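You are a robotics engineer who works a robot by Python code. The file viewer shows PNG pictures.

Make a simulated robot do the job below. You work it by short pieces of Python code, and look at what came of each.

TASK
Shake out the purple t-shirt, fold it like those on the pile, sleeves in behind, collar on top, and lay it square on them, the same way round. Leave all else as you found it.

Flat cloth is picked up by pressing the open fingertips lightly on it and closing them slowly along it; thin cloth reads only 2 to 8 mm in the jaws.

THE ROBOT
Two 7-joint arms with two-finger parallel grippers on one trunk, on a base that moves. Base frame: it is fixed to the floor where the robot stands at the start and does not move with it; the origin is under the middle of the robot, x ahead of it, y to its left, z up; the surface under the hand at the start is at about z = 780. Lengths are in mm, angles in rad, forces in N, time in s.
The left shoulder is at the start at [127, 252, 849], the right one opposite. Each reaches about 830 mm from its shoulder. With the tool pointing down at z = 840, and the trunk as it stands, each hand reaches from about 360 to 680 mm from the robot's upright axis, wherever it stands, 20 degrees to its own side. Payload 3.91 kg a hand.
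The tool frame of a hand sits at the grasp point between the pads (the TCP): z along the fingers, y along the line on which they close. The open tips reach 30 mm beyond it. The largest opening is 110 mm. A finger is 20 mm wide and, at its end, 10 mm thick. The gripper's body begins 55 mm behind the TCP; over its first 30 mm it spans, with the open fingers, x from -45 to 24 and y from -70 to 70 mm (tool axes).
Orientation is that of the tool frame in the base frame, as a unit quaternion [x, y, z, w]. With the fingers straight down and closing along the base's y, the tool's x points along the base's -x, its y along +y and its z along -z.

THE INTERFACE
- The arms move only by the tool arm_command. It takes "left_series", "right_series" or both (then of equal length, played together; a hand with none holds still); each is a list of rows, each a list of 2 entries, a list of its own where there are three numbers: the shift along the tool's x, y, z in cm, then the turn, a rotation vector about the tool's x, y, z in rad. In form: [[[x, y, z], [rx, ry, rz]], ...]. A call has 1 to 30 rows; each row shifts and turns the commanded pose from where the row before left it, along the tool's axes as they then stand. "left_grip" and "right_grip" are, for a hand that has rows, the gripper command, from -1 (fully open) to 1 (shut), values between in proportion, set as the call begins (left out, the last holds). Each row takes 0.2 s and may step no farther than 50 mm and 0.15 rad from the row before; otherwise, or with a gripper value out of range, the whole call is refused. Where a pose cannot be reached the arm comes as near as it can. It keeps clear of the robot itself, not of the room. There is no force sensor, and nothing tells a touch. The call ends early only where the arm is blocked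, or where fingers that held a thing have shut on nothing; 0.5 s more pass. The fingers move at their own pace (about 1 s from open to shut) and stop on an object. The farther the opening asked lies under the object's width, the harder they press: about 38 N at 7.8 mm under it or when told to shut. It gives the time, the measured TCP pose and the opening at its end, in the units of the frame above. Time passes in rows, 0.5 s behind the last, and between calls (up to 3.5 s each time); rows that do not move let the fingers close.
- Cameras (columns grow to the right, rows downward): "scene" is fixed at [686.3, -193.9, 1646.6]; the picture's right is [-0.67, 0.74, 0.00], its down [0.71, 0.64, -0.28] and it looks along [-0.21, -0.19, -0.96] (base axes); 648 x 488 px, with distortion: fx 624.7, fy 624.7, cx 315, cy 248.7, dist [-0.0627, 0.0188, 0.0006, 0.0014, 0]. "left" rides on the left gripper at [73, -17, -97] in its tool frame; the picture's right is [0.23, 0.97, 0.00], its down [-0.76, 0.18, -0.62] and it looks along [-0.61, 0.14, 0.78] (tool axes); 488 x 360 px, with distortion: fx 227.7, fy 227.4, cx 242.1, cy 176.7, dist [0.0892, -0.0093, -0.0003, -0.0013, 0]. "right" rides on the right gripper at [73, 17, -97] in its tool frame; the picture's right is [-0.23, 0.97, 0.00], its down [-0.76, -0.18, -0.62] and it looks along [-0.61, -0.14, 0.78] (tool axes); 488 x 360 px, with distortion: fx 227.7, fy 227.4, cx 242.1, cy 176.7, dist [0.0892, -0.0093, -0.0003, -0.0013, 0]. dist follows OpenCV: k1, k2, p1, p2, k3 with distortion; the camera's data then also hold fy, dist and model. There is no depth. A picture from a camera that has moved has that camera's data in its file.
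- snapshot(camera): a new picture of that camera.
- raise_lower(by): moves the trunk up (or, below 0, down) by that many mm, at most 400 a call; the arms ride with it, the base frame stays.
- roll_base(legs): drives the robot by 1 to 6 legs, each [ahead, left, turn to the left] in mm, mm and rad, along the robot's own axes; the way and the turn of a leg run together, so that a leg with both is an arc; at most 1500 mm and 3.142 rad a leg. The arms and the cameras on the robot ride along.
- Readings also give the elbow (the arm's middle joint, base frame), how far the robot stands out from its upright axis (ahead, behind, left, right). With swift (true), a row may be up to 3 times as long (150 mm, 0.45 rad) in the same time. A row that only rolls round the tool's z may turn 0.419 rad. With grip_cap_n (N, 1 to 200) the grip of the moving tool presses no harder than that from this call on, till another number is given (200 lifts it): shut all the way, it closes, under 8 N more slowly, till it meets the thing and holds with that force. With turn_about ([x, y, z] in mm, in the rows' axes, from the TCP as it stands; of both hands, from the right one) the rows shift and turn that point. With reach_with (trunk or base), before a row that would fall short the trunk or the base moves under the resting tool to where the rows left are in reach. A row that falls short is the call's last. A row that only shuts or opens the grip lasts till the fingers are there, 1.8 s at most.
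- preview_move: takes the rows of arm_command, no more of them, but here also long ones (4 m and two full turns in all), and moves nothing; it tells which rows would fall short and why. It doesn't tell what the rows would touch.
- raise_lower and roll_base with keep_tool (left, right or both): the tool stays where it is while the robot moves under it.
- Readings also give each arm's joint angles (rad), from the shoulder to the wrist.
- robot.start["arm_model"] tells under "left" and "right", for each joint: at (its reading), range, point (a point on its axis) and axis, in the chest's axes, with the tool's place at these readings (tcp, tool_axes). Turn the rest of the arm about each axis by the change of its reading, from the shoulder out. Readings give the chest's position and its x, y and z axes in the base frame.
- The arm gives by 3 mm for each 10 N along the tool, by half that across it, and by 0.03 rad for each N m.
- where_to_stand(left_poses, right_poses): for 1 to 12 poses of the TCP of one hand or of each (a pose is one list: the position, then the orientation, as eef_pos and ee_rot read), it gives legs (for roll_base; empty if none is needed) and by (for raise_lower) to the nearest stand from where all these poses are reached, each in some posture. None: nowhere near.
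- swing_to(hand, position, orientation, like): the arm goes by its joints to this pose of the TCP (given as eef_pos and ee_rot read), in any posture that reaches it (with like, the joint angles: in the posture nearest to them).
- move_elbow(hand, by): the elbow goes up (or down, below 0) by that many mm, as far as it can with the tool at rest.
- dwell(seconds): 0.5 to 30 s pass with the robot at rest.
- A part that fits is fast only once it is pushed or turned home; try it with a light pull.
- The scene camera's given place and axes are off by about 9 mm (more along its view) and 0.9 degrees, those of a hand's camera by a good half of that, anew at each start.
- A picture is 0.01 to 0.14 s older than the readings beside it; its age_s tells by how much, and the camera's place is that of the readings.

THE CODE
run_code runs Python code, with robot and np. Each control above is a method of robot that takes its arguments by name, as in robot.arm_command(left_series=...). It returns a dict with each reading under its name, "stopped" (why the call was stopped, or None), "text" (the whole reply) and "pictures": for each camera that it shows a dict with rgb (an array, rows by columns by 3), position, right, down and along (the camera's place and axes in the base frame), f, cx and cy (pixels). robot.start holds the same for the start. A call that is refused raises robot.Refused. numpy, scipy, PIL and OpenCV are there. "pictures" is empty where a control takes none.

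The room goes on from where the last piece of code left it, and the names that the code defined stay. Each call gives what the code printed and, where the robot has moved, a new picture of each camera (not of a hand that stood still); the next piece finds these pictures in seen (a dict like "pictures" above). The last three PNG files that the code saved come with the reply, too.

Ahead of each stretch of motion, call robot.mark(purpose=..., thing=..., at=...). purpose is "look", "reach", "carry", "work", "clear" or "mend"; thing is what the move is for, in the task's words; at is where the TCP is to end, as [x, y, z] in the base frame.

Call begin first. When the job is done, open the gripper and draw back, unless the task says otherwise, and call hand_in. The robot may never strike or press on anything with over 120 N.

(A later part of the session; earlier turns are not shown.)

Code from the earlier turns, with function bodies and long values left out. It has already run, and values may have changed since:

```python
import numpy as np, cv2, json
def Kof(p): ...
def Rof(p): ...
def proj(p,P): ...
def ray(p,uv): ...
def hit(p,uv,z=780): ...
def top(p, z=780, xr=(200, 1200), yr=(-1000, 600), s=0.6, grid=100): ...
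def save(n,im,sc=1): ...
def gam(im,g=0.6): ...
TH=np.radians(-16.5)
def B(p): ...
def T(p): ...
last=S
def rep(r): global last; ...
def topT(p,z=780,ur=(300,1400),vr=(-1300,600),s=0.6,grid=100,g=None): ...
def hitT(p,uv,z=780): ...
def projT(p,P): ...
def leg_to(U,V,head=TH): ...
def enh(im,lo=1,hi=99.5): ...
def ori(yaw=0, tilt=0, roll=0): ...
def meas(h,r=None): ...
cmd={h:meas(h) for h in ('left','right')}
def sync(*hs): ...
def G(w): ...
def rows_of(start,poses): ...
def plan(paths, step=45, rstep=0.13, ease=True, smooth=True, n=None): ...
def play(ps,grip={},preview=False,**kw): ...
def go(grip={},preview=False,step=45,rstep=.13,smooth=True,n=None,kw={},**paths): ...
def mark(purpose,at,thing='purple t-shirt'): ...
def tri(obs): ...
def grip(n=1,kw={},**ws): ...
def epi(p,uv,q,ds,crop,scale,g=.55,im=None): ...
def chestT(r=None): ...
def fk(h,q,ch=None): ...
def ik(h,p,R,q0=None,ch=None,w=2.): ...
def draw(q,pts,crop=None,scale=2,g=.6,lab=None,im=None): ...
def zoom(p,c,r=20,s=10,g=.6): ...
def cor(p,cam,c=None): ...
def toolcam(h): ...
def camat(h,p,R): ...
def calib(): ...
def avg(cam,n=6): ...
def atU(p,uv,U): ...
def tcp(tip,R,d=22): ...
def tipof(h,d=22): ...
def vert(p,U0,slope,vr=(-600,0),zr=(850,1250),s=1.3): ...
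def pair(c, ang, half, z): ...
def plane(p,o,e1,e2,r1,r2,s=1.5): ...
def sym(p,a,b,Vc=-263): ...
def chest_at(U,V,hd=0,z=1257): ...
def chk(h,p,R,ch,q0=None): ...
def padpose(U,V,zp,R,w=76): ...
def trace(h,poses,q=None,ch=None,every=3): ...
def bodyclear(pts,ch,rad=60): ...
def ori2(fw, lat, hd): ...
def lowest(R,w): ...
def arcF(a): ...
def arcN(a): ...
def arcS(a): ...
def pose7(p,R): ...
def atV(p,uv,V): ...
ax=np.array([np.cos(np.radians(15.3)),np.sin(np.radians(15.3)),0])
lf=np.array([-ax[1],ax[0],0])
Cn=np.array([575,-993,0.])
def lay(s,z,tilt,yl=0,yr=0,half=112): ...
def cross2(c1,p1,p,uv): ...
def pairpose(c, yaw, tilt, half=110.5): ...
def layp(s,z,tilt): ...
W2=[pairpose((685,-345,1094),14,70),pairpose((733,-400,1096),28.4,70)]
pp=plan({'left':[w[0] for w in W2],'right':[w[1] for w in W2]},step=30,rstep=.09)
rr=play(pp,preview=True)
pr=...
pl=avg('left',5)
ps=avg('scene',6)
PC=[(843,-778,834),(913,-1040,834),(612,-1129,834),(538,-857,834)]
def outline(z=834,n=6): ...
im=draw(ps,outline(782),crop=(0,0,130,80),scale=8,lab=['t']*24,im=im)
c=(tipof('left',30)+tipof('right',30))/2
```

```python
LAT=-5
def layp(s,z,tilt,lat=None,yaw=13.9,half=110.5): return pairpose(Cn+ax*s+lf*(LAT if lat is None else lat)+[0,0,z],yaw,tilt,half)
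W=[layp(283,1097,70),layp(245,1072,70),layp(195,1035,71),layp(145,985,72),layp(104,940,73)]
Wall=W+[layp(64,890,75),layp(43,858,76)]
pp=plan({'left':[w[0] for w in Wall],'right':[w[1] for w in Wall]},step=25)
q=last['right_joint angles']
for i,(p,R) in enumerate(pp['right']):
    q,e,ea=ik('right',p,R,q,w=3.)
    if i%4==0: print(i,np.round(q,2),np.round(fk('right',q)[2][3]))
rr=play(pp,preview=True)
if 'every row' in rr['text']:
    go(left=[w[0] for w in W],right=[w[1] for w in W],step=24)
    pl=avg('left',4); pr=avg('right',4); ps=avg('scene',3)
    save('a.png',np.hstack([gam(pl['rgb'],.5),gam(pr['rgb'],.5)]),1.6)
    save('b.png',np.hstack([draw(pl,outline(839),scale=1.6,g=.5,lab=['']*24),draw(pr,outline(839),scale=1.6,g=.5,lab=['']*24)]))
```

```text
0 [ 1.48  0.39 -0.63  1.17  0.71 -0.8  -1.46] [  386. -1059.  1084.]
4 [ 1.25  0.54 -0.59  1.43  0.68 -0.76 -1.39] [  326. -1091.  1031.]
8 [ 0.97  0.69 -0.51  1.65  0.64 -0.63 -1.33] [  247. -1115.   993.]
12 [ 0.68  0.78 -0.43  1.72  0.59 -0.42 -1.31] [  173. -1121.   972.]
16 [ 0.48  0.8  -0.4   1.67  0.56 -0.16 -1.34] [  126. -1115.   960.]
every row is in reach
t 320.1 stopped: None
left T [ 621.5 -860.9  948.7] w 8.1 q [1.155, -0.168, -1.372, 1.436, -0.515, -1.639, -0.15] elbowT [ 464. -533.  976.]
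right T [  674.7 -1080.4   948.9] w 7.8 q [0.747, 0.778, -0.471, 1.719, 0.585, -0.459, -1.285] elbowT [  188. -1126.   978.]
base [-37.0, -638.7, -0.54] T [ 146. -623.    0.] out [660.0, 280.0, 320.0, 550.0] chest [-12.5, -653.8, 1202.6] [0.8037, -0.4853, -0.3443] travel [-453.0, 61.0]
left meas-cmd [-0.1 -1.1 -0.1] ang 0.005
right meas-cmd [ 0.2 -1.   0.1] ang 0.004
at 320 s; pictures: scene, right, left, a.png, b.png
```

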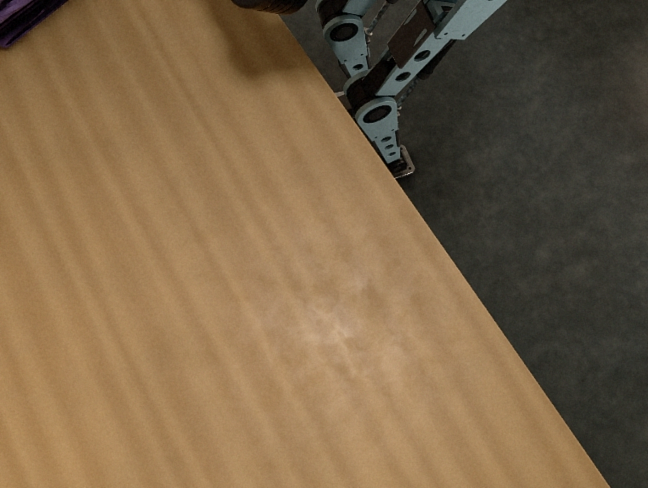

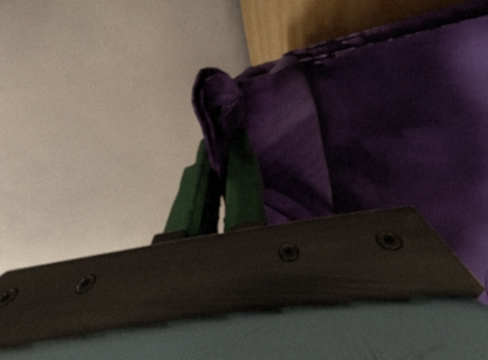

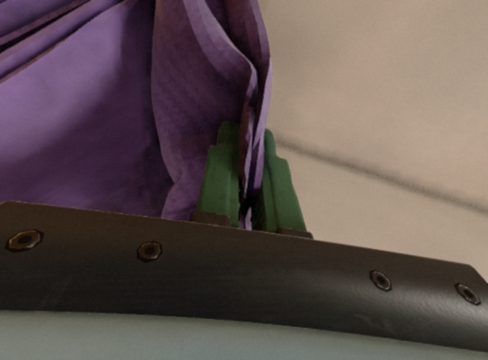

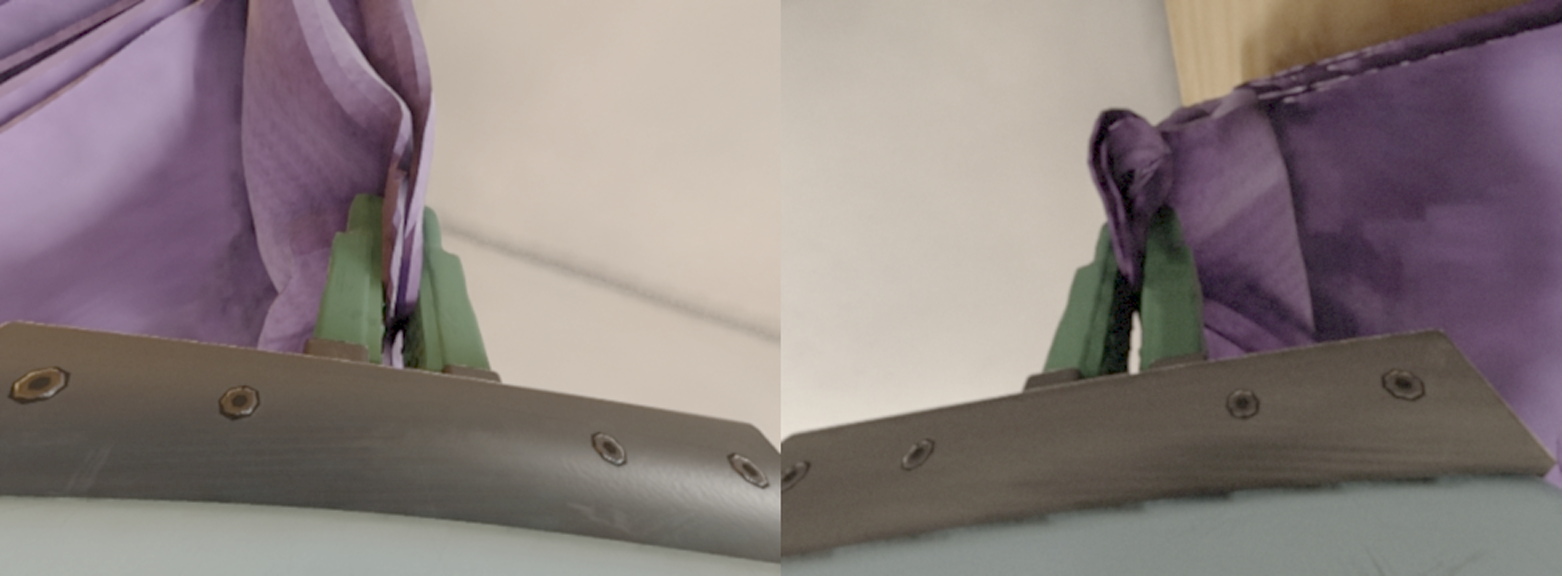

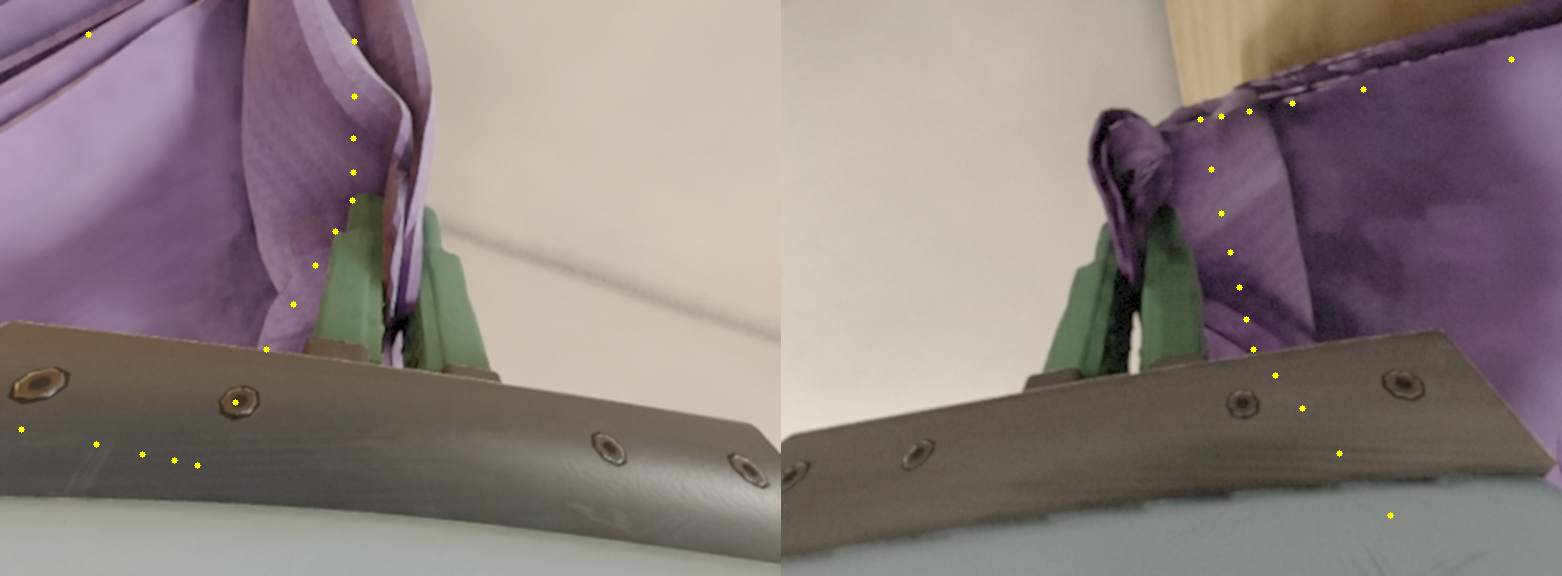

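```python
pl=avg('left',6); pr=avg('right',8)
def sl(P): d=np.asarray(P)-Cn; return (round(float(d@ax)),round(float(d@lf)),round(float(P[2])))
save('a.png',gam(pl['rgb'][0:130,0:280],.5),4)
save('b.png',gam(pr['rgb'][0:130,220:488],.35),4)
for z in (830,839,848):
    print(z,'L',[sl(hitT(pl,uv,z)) for uv in [(1,84),(60,45),(123,3)]],'R',[sl(hitT(pr,uv,z)) for uv in [(320,61),(380,43),(480,17)]])
print(sl(T(pl['position'])),sl(T(pr['position'])))
```

```text
830 L [(70, 124, 830), (107, 124, 830), (164, 123, 830)] R [(170, -138, 830), (102, -142, 830), (52, -144, 830)]
839 L [(67, 130, 839), (101, 130, 839), (154, 130, 839)] R [(155, -140, 839), (92, -144, 839), (45, -145, 839)]
848 L [(63, 136, 848), (95, 137, 848), (144, 136, 848)] R [(139, -141, 848), (81, -145, 848), (38, -146, 848)]
(17, 213, 961) (-40, -159, 952)
at 320 s; pictures: a.png, b.png
```

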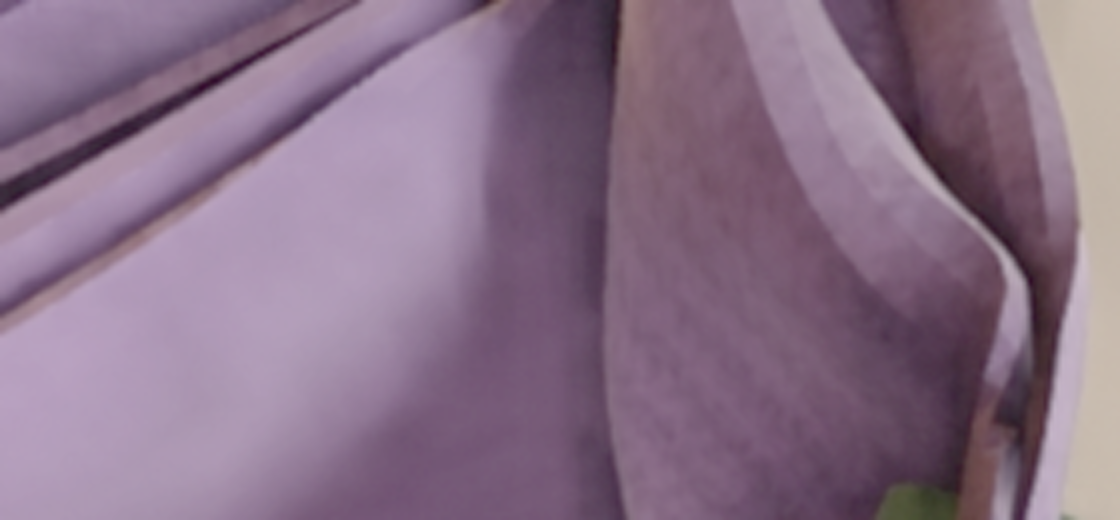

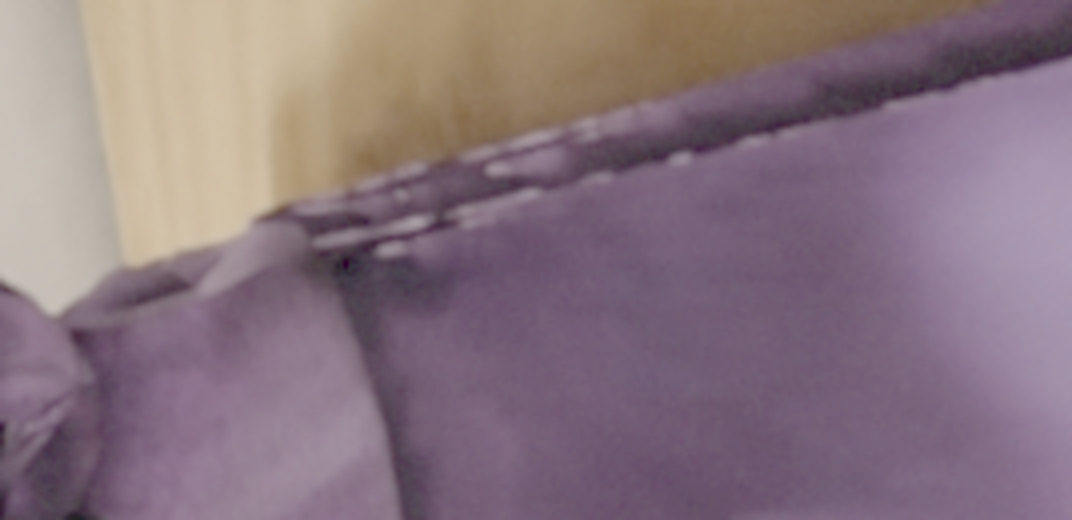

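```python
LAT=-5.5
W=[layp(68,895,75),layp(46,864,76)]
go(left=[w[0] for w in W],right=[w[1] for w in W],step=20)
pl=avg('left',5); pr=avg('right',6); ps=avg('scene',3)
save('a.png',np.hstack([gam(pl['rgb'],.5),gam(pr['rgb'],.45)]),1.6)
save('b.png',gam(pl['rgb'][0:240,60:330],.5),4)
save('c.png',gam(pr['rgb'][0:240,160:430],.4),4)
```

```text
t 322.1 stopped: None
left T [ 565.6 -877.   871.9] w 8.1 q [1.03, -0.257, -1.527, 1.241, -0.653, -1.623, 0.045] elbowT [ 419. -551.  952.]
right T [  618.7 -1095.8   872.6] w 7.8 q [0.499, 0.808, -0.415, 1.682, 0.517, -0.18, -1.283] elbowT [  130. -1119.   964.]
base [-37.0, -638.7, -0.54] T [ 146. -623.    0.] out [610.0, 280.0, 320.0, 560.0] chest [-12.7, -653.6, 1202.8] [0.8038, -0.4855, -0.3439] travel [-453.0, 61.0]
left meas-cmd [ 0.2 -1.4  0.6] ang 0.005
right meas-cmd [ 0.4 -0.6  1.3] ang 0.006
at 323 s; pictures: scene, right, left, a.png, b.png, c.png
```

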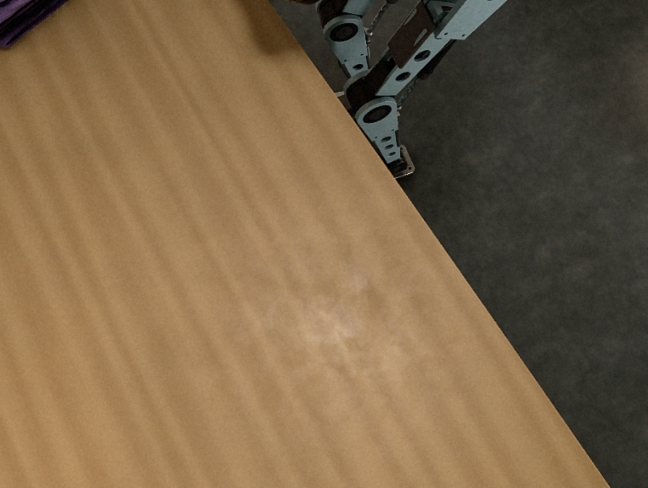

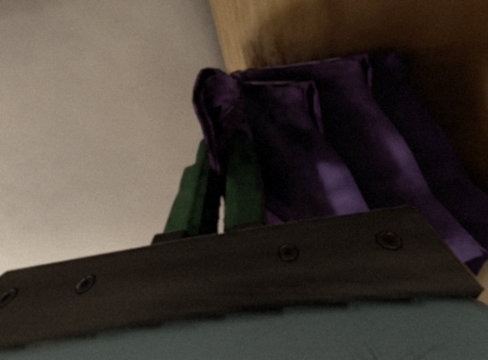

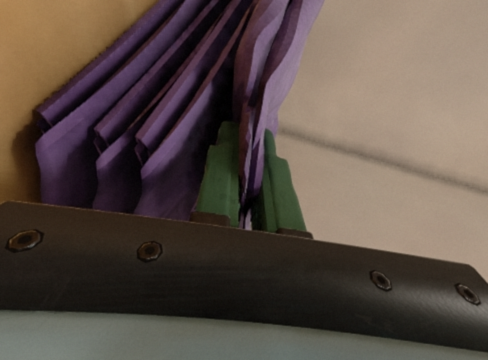

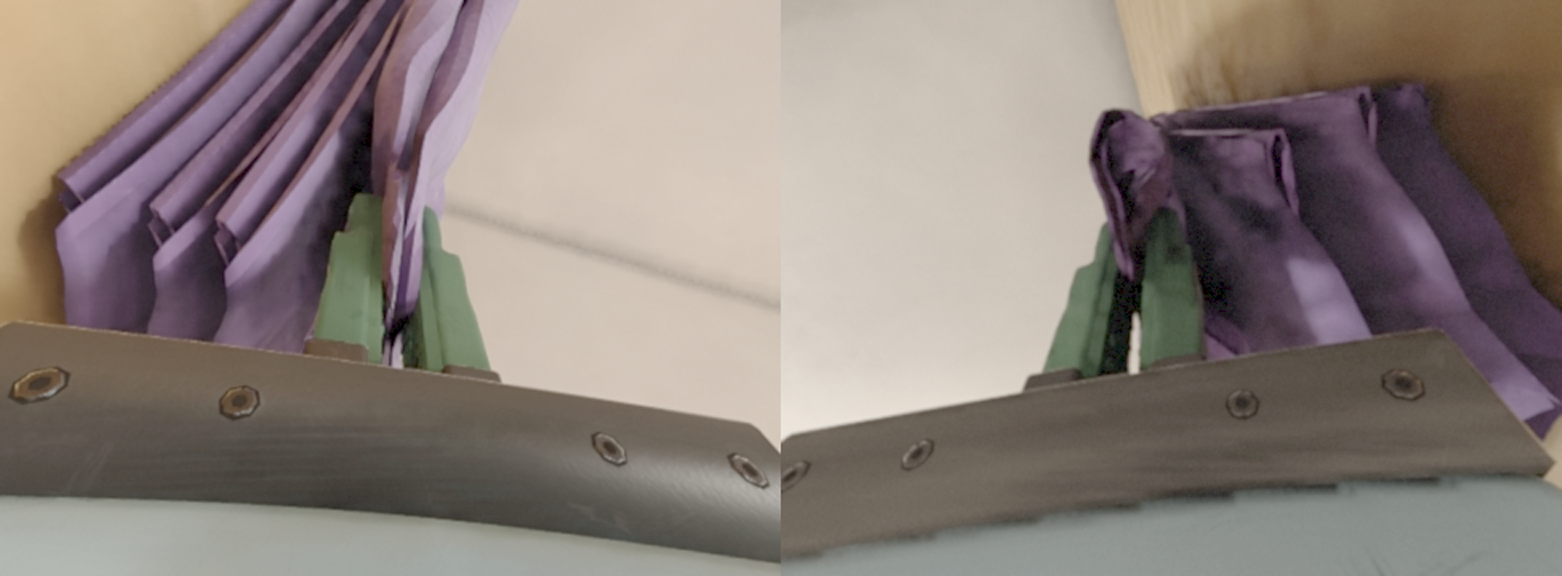

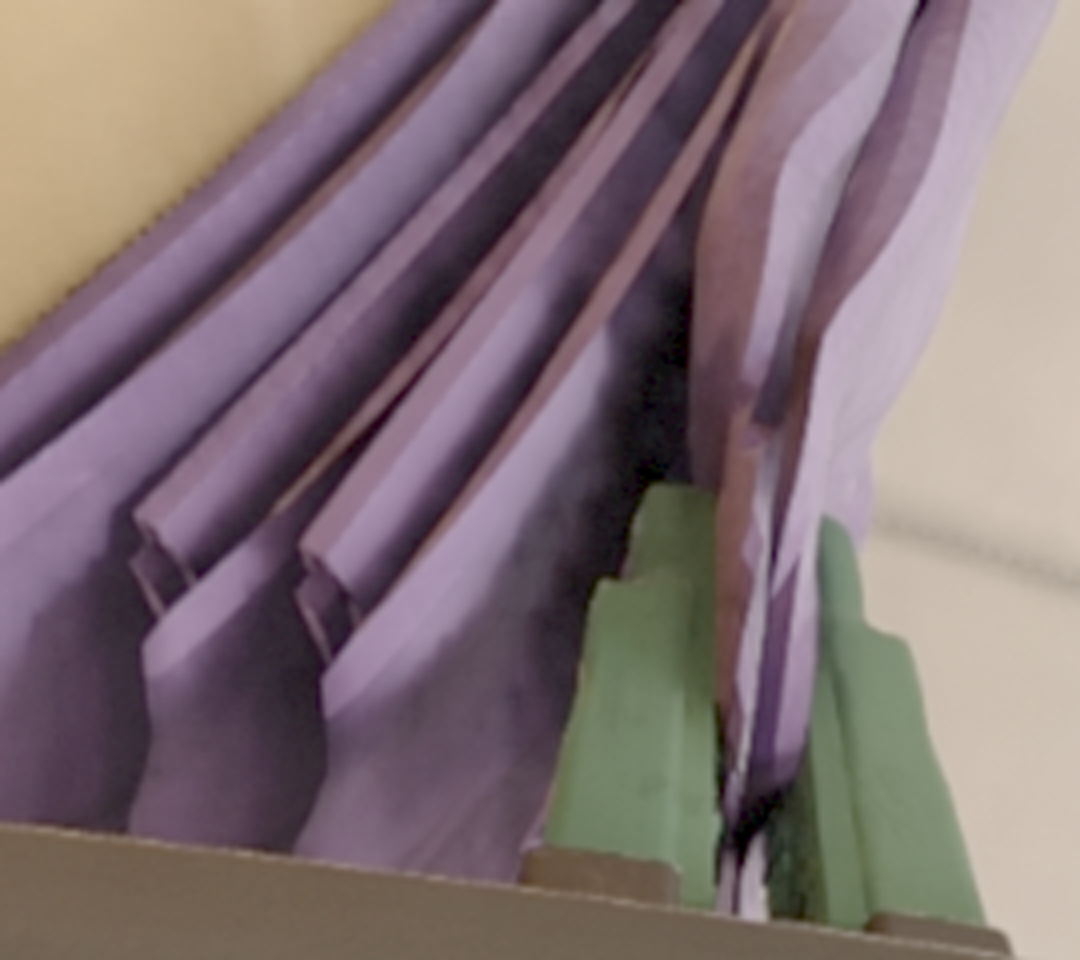

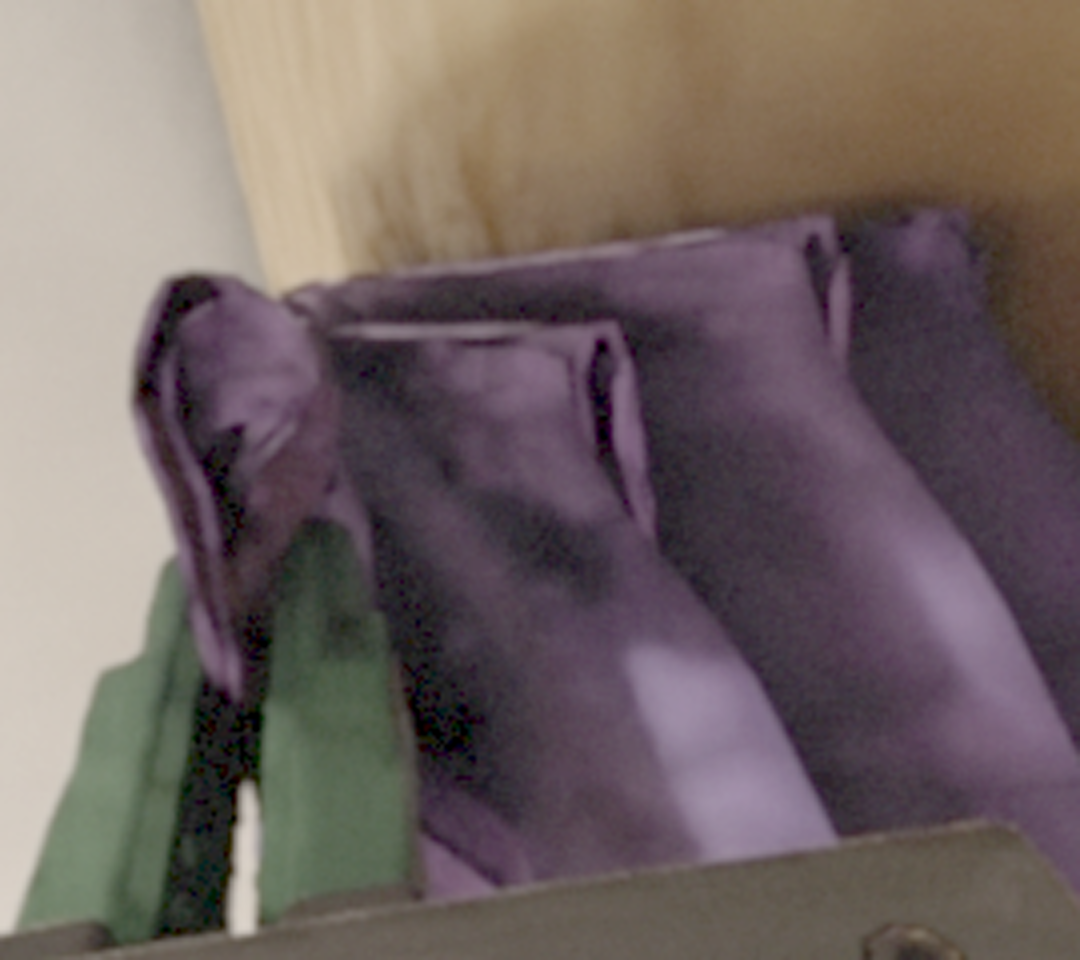

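```python
for z in (822,828,834,840):
    print(z,'L corner',sl(hitT(pl,(141,170),z)),'L edge',[sl(hitT(pl,uv,z)) for uv in [(180,122),(212,80)]],'R corner',sl(hitT(pr,(313,81),z)),'R edge',sl(hitT(pr,(260,82),z)))
print('tips',sl(tipof('left',30)),sl(tipof('right',30)))
print('bottom shirt L',sl(hitT(pl,(36,112),781)),'R',sl(hitT(pr,(400,53),778)))
print(sl(T(pl['position'])),sl(T(pr['position'])))
ps=avg('scene',8); save('a.png',gam(ps['rgb'][0:70,0:110],.5),9)
```

```text
822 L corner (6, 106, 822) L edge [(50, 99, 822), (105, 91, 822)] R corner (2, -143, 822) R edge (89, -142, 822)
828 L corner (1, 117, 828) L edge [(40, 111, 828), (90, 104, 828)] R corner (-11, -145, 828) R edge (66, -144, 828)
834 L corner (-4, 128, 834) L edge [(31, 122, 834), (75, 116, 834)] R corner (-23, -147, 834) R edge (43, -146, 834)
840 L corner (-9, 139, 840) L edge [(21, 134, 840), (60, 129, 840)] R corner (-35, -149, 840) R edge (20, -148, 840)
tips (49, 105, 864) (43, -116, 864)
bottom shirt L (7, 127, 781) R (7, -141, 778)
(-41, 213, 880) (-99, -159, 871)
at 323 s; pictures: a.png
```

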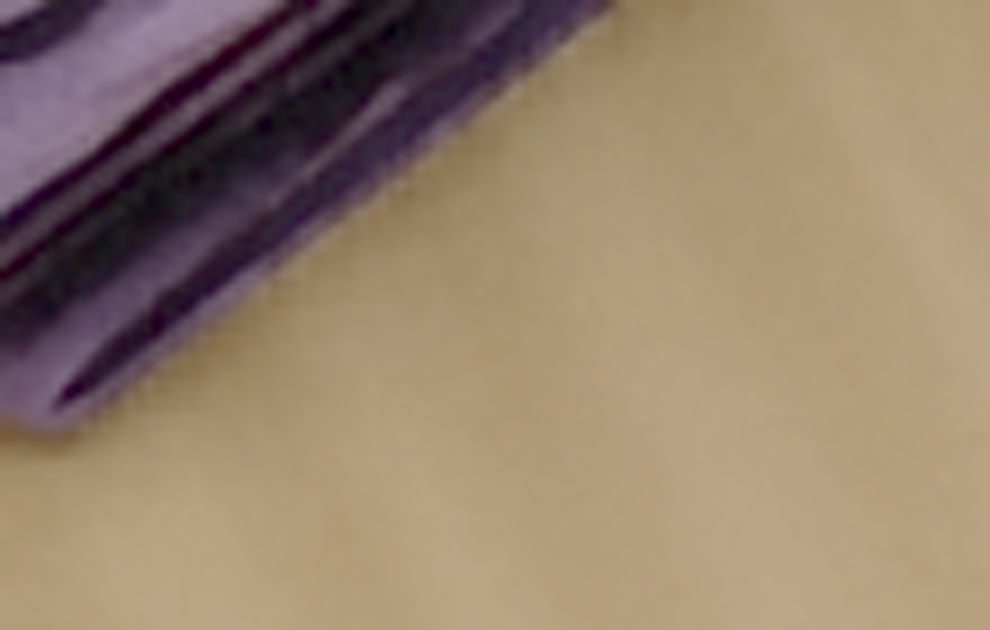

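```python
def P_(s,lat,z): return Cn+ax*s+lf*lat+[0,0,z]
im=None
for lat,z,lb in [(130,781,'t'),(130,839,'p'),(130,860,'m'),(110,845,'i')]:
    im=draw(ps,[P_(s,lat,z) for s in (210,240,270,300)],crop=(0,0,110,70),scale=9,g=.5,lab=[lb]*4,im=im)
save('a.png',im)
save('b.png',gam(pl['rgb'][0:130,150:350],.5),5)
for z in (845,855,865):
    print(z,[sl(hitT(pl,uv,z)) for uv in [(256,2),(236,40),(285,2),(262,50),(300,3),(324,2)]])
```

```text
845 [(121, 142, 845), (83, 139, 845), (283, 79, 845), (180, 80, 845), (609, -50, 845), (-1369, 723, 845)]
855 [(74, 162, 855), (47, 161, 855), (189, 118, 855), (116, 119, 855), (421, 26, 855), (-985, 575, 855)]
865 [(27, 183, 865), (11, 182, 865), (96, 156, 865), (52, 157, 865), (233, 102, 865), (-602, 428, 865)]
at 323 s; pictures: a.png, b.png
```

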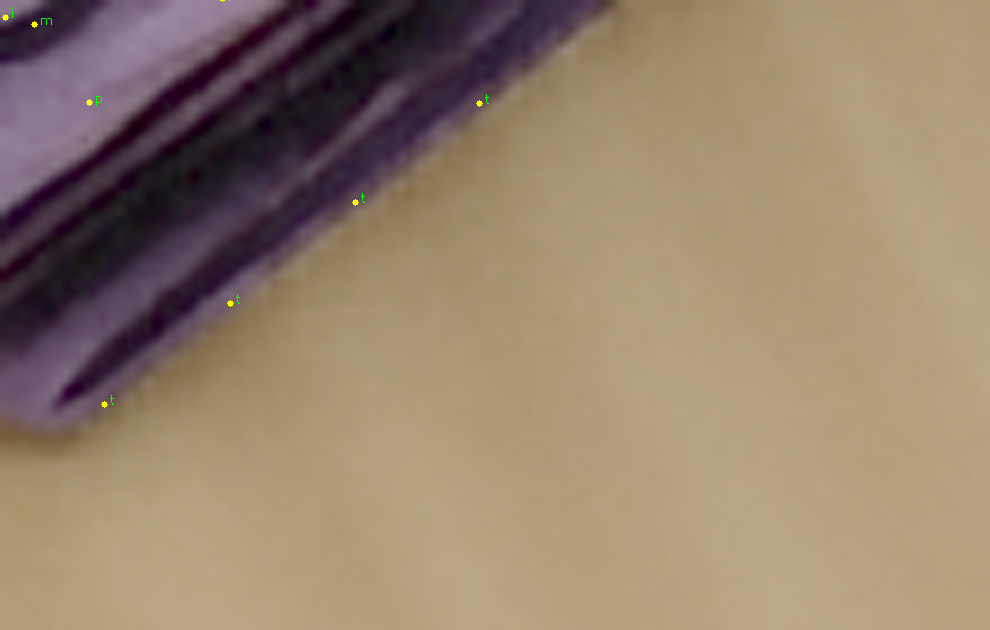

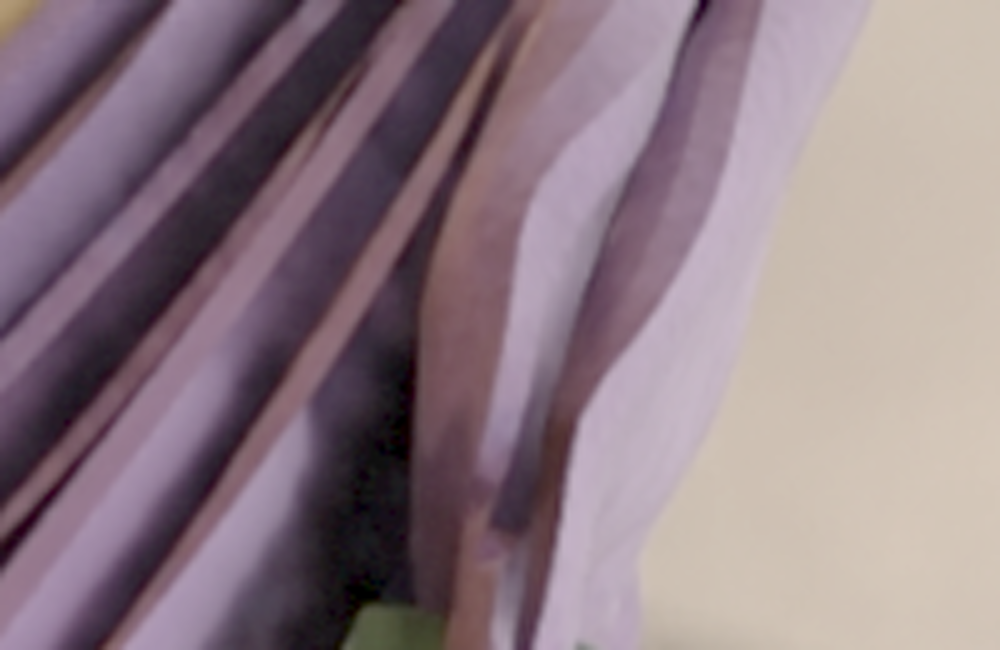

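```python
l,r_=layp(40,860,77); r_=(r_[0]+[0,0,-6]-ax*2,r_[1])
go(left=[l],right=[r_],n=2)
def back(h,d,dz):
    p,R=cmd[h]; v=R.apply([0,0,1]); v[2]=0; v/=np.linalg.norm(v); return (p-v*d+[0,0,dz],R)
wl=[back('left',45,1),back('left',88,6)]; wr=[back('right',45,1),back('right',88,6)]
pp=plan({'left':wl,'right':wr},step=18)
q=trace('right',pp['right']); print('elbow',np.round(fk('right',q)[2][3]))
rr=play(pp,preview=True)
if 'every row' in rr['text']:
    mark('clear',wr[-1][0],'folded purple t-shirt')
    grip(left=22,right=22)
    play(pp)
    pl=avg('left',4); pr=avg('right',5)
    save('a.png',np.hstack([gam(pl['rgb'],.5),gam(pr['rgb'],.45)]),1.6)
```

```text
t 323.5 stopped: None
left T [ 559.5 -878.1  866.6] w 8.1 q [1.042, -0.269, -1.574, 1.216, -0.639, -1.642, 0.086] elbowT [ 419. -555.  954.]
right T [  611.5 -1097.9   860.7] w 7.8 q [0.468, 0.801, -0.41, 1.658, 0.508, -0.115, -1.288] elbowT [  123. -1116.   961.]
base [-37.0, -638.7, -0.54] T [ 146. -623.    0.] out [600.0, 280.0, 320.0, 560.0] chest [-12.6, -653.7, 1202.7] [0.8038, -0.4854, -0.3441] travel [-453.0, 61.0]
left meas-cmd [ 0.1 -1.  -0.1] ang 0.005
right meas-cmd [ 1.  -0.7 -0. ] ang 0.002
r 0 [  602. -1098.   861.] [ 0.43  0.81 -0.38  1.69  0.5  -0.12 -1.29] 0.0 0.0
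r 3 [  549. -1101.   863.] [ 0.2   0.86 -0.23  1.82  0.49 -0.09 -1.28] 0.0 0.0
r 5 [  523. -1102.   867.] [ 0.09  0.88 -0.15  1.88  0.49 -0.07 -1.27] 0.0 0.0
elbow [   37. -1117.   979.]
left hand would fall short: row 3, 4, 5, 6 (row 3: the arm would meet the robot's body; short by 18.0 mm and 0.0 rad; no clear posture reaches the last pose from here; it does with the base -71.0 mm ahead and -71.0 to the left; it does with the tool turned by [-0.105, -0.157, -0.175] rad about the base axes; with reach_with the robot looks for a place from which the rows are in reach)
at 324 s; pictures: scene, right, left
```

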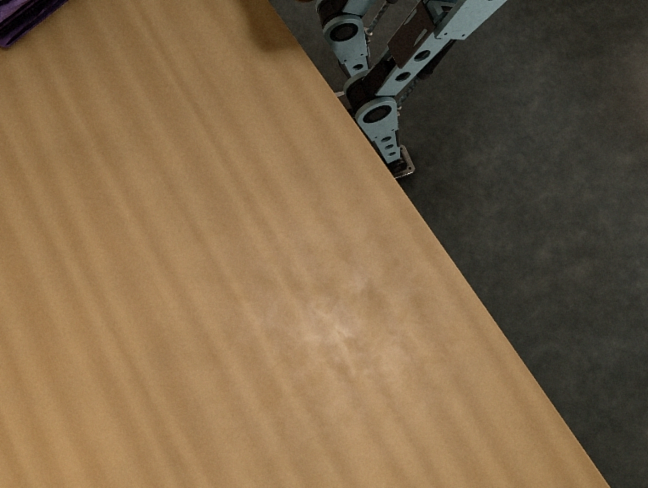

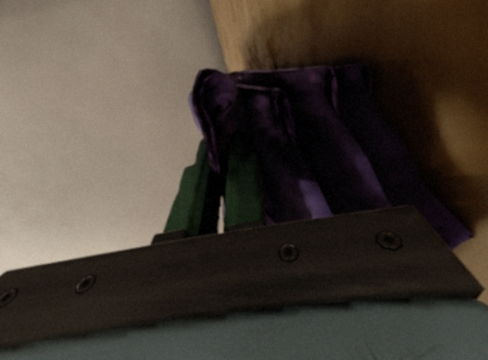

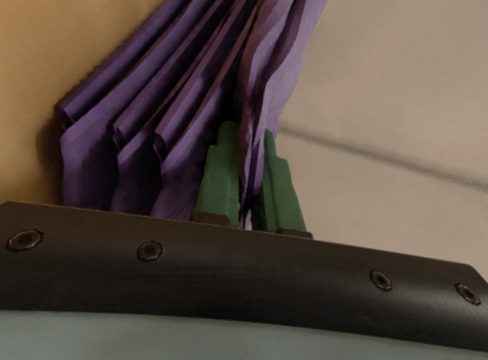

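```python
mark('clear',back('right',100,0)[0],'folded purple t-shirt')
grip(left=21,right=21)
hd=last['robot x, y, heading'][2]
r=robot.roll_base(legs=[leg_to(46,-620,hd)]); rep(r); sync()
print('tips',sl(tipof('left',30)),sl(tipof('right',30)))
pl=avg('left',4); pr=avg('right',5)
save('a.png',np.hstack([gam(pl['rgb'],.5),gam(pr['rgb'],.45)]),1.6)
```

```text
t 324.6 stopped: None
left T [ 559.5 -877.9  866.7] w 21.1 q [1.04, -0.269, -1.58, 1.213, -0.648, -1.642, 0.094] elbowT [ 418. -555.  954.]
right T [  610.5 -1097.5   861.1] w 20.1 q [0.464, 0.799, -0.405, 1.66, 0.504, -0.115, -1.29] elbowT [  123. -1115.   960.]
base [-37.0, -638.7, -0.54] T [ 146. -623.    0.] out [600.0, 280.0, 320.0, 560.0] chest [-12.8, -653.6, 1202.8] [0.8038, -0.4855, -0.3438] travel [-453.0, 61.0]
left meas-cmd [ 0.  -0.7 -0. ] ang 0.006
right meas-cmd [ 0.1 -0.2  0.4] ang 0.003
t 326.1 stopped: None
left T [ 459.8 -873.5  867.1] w 21.1 q [1.042, -0.267, -1.576, 1.215, -0.644, -1.641, 0.087] elbowT [ 318. -550.  954.]
right T [  510.8 -1093.8   861.1] w 20.5 q [0.466, 0.801, -0.408, 1.658, 0.506, -0.113, -1.288] elbowT [   23. -1112.   961.]
base [-130.8, -606.2, -0.542] T [  47. -618.    0.] out [600.0, 280.0, 320.0, 560.0] chest [-108.0, -621.1, 1202.8] [0.8044, -0.4846, -0.3436] travel [-453.0, 61.0]
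tips (-52, 135, 860) (-60, -86, 854)
at 327 s; pictures: scene, right, left, a.png
```

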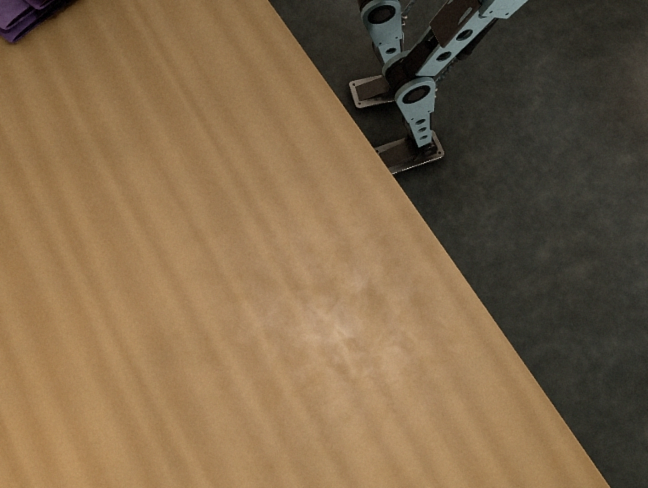

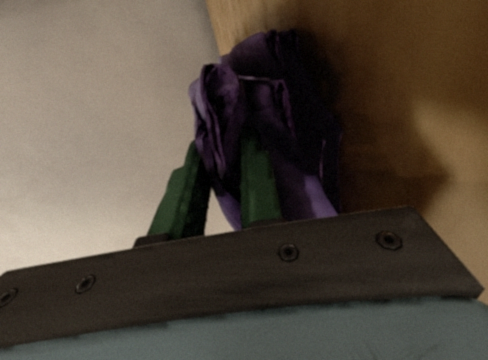

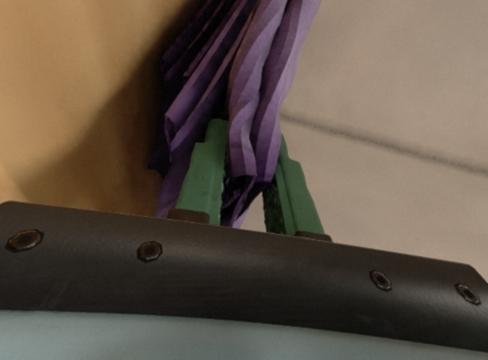

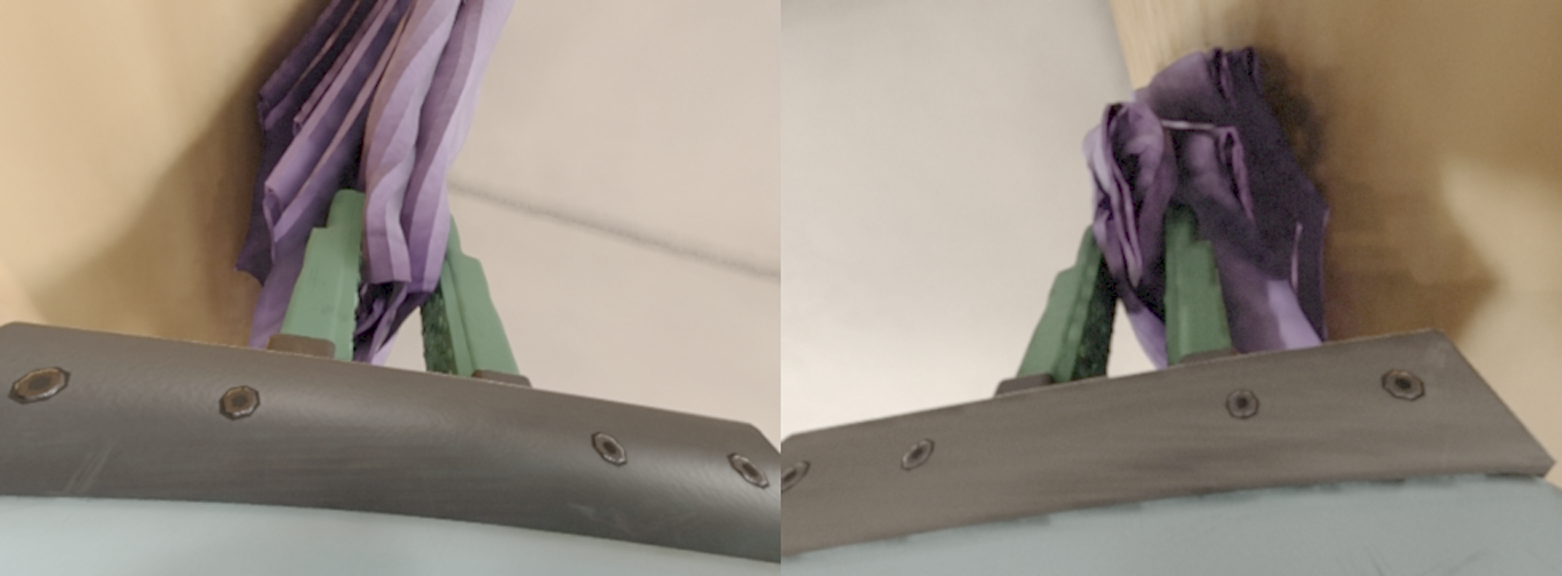

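```python
ps_before=ps
ps=avg('scene',8); pl=avg('left',6); pr=avg('right',8)
save('a.png',np.hstack([cv2.resize(gam(p['rgb'][0:70,0:110],.5),None,fx=7,fy=7,interpolation=cv2.INTER_CUBIC) for p in (ps_before,ps)]))
save('b.png',gam(pl['rgb'][0:240,100:340],.45),4)
save('c.png',gam(pr['rgb'][0:240,160:400],.35),4)
for nm,uv,zs in [('L bottom corner',(161,60),(781,785)),('L second corner',(185,80),(800,806,812)),('L top hem corner',(165,122),(815,822,828,834)),('L bottom neck',(148,167),(781,790))]:
    print(nm,[sl(hitT(pl,uv,z)) for z in zs])
for nm,uv,zs in [('R bottom corner',(296,30),(778,782)),('R second corner',(278,31),(795,802,808)),('R top corner',(284,80),(810,818,824))]:
    print(nm,[sl(hitT(pr,uv,z)) for z in zs])
print(sl(T(pl['position'])),sl(T(pr['position'])))
```

```text
L bottom corner [(0, 128, 781), (-6, 133, 785)]
L second corner [(-3, 120, 800), (-14, 130, 806), (-26, 140, 812)]
L top hem corner [(-62, 139, 815), (-72, 152, 822), (-80, 162, 828), (-89, 173, 834)]
L bottom neck [(-55, 59, 781), (-63, 77, 790)]
R bottom corner [(-9, -136, 778), (-18, -136, 782)]
R second corner [(-19, -139, 795), (-40, -138, 802), (-58, -137, 808)]
R top corner [(-60, -112, 810), (-84, -115, 818), (-102, -117, 824)]
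(-143, 244, 873) (-202, -128, 857)
at 333 s; pictures: a.png, b.png, c.png
```

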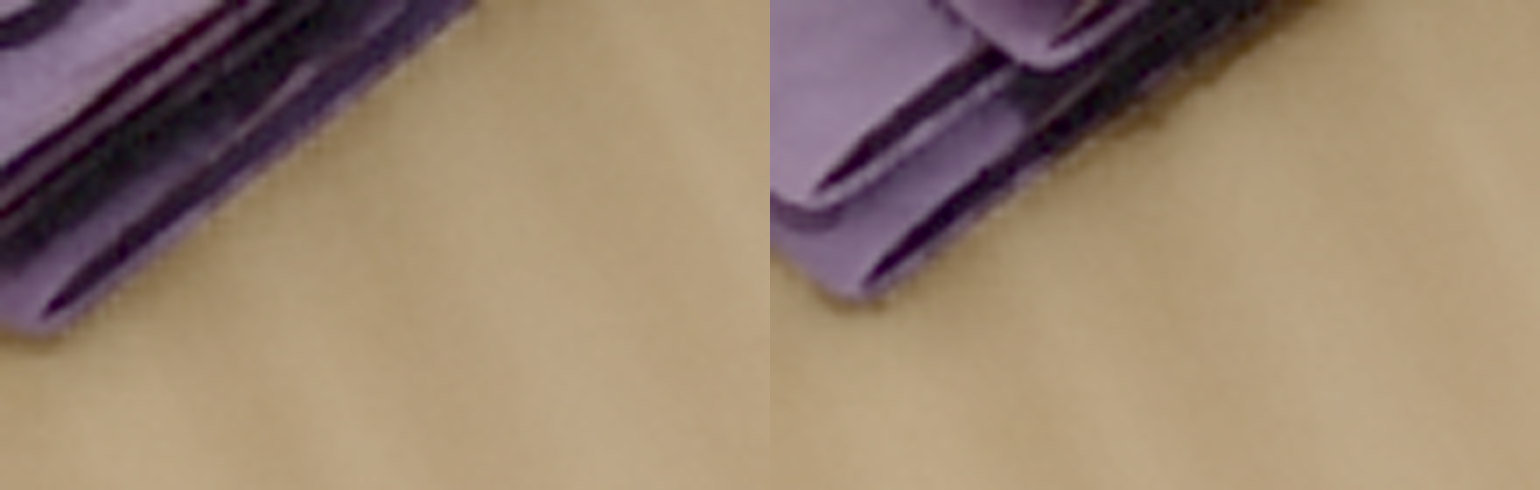

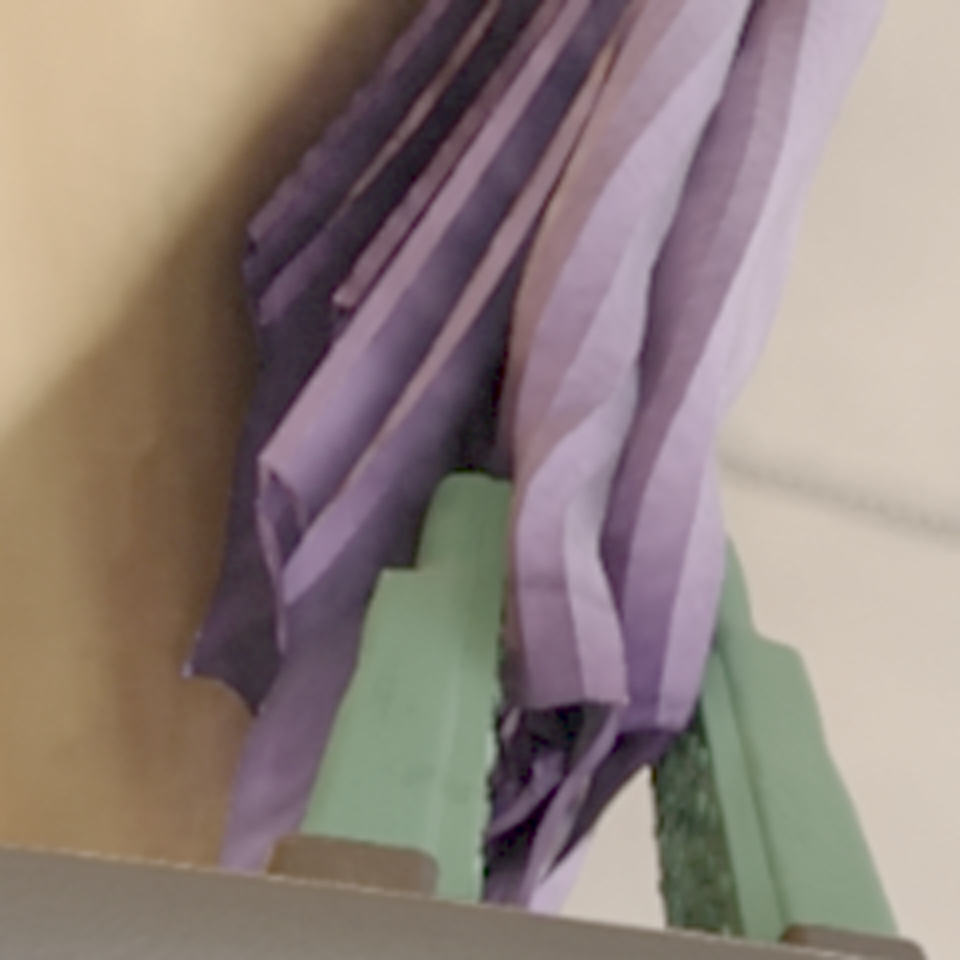

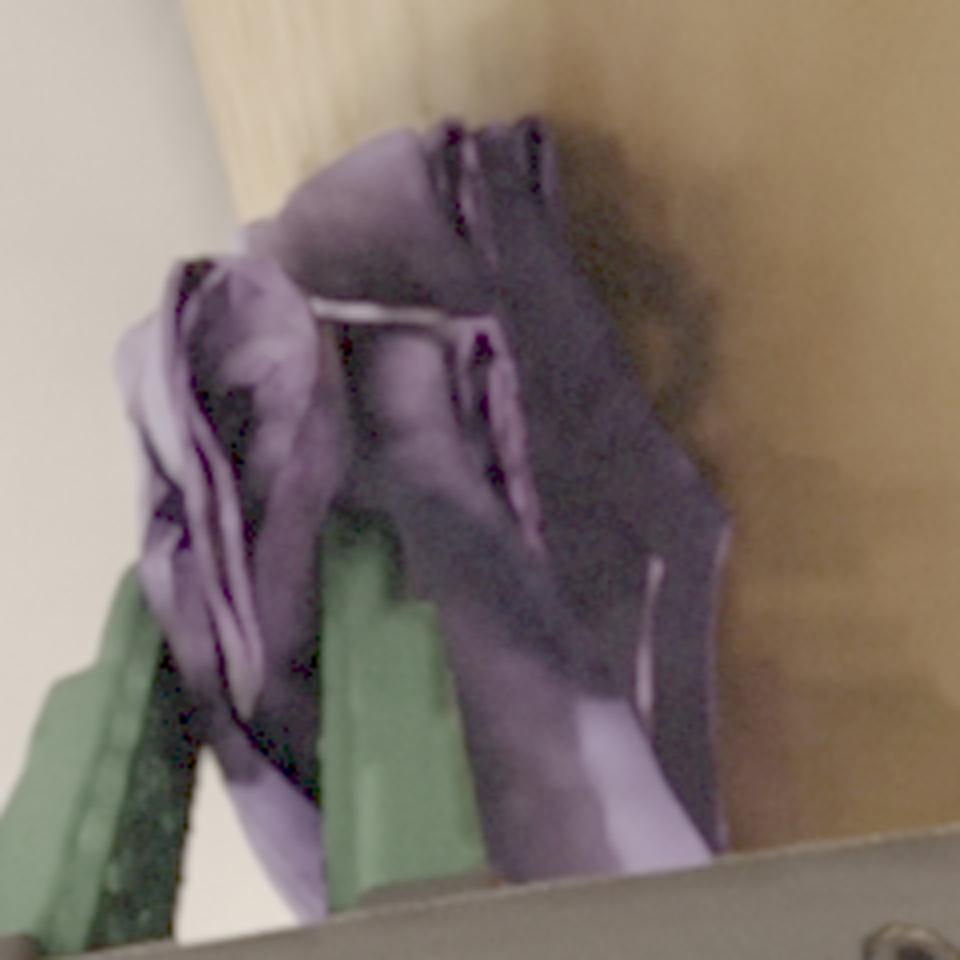

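```python
print('L shoulder corner now',[sl(hitT(pl,(171,148),z)) for z in (826,830,833)])
plA,prA,psA=pl,pr,ps
home={h:(cmd[h][0].copy(),cmd[h][1]) for h in ('left','right')}
D=np.array([99.7,-4.2,0.]); Du=D/np.linalg.norm(D)
def fwd(d,dz): return {h:[(home[h][0]+Du*d+[0,0,dz],home[h][1])] for h in home}
rr=go(**fwd(102,-1),preview=True)
if 'every row' in rr['text']:
    mark('mend',fwd(100,0)['right'][0][0],'top shirt of the pile, with the purple t-shirt on it')
    a,b=fwd(2,-1.5),fwd(30,-1.5)
    go(left=a['left']+b['left'],right=a['right']+b['right'],step=9)
    pl=avg('left',4); pr=avg('right',5); ps=avg('scene',4)
    save('a.png',np.hstack([gam(plA['rgb'][0:240,100:340],.45),gam(pl['rgb'][0:240,100:340],.45)]),3.2)
    save('b.png',np.hstack([gam(prA['rgb'][0:240,160:400],.35),gam(pr['rgb'][0:240,160:400],.35)]),3.2)
    save('c.png',np.hstack([cv2.resize(gam(p['rgb'][0:70,0:110],.5),None,fx=7,fy=7,interpolation=cv2.INTER_CUBIC) for p in (psA,ps)]))
```

```text
L shoulder corner now [(-78, 139, 826), (-84, 148, 830), (-88, 155, 833)]
every row is in reach
t 334.7 stopped: None
left T [ 488.5 -874.1  866. ] w 21.1 q [1.07, -0.258, -1.541, 1.164, -0.627, -1.571, 0.094] elbowT [ 327. -550.  960.]
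right T [  539.4 -1094.4   860.1] w 20.5 q [0.586, 0.777, -0.496, 1.566, 0.518, -0.108, -1.285] elbowT [   52. -1112.   961.]
base [-131.3, -606.0, -0.542] T [  46. -618.    0.] out [630.0, 280.0, 320.0, 550.0] chest [-108.7, -620.9, 1202.9] [0.8044, -0.4847, -0.3435] travel [-453.0, 61.0]
left meas-cmd [-1.3  0.7  0.4] ang 0.002
right meas-cmd [-1.3  0.7  0.5] ang 0.003
at 335 s; pictures: scene, right, left, a.png, b.png, c.png
```

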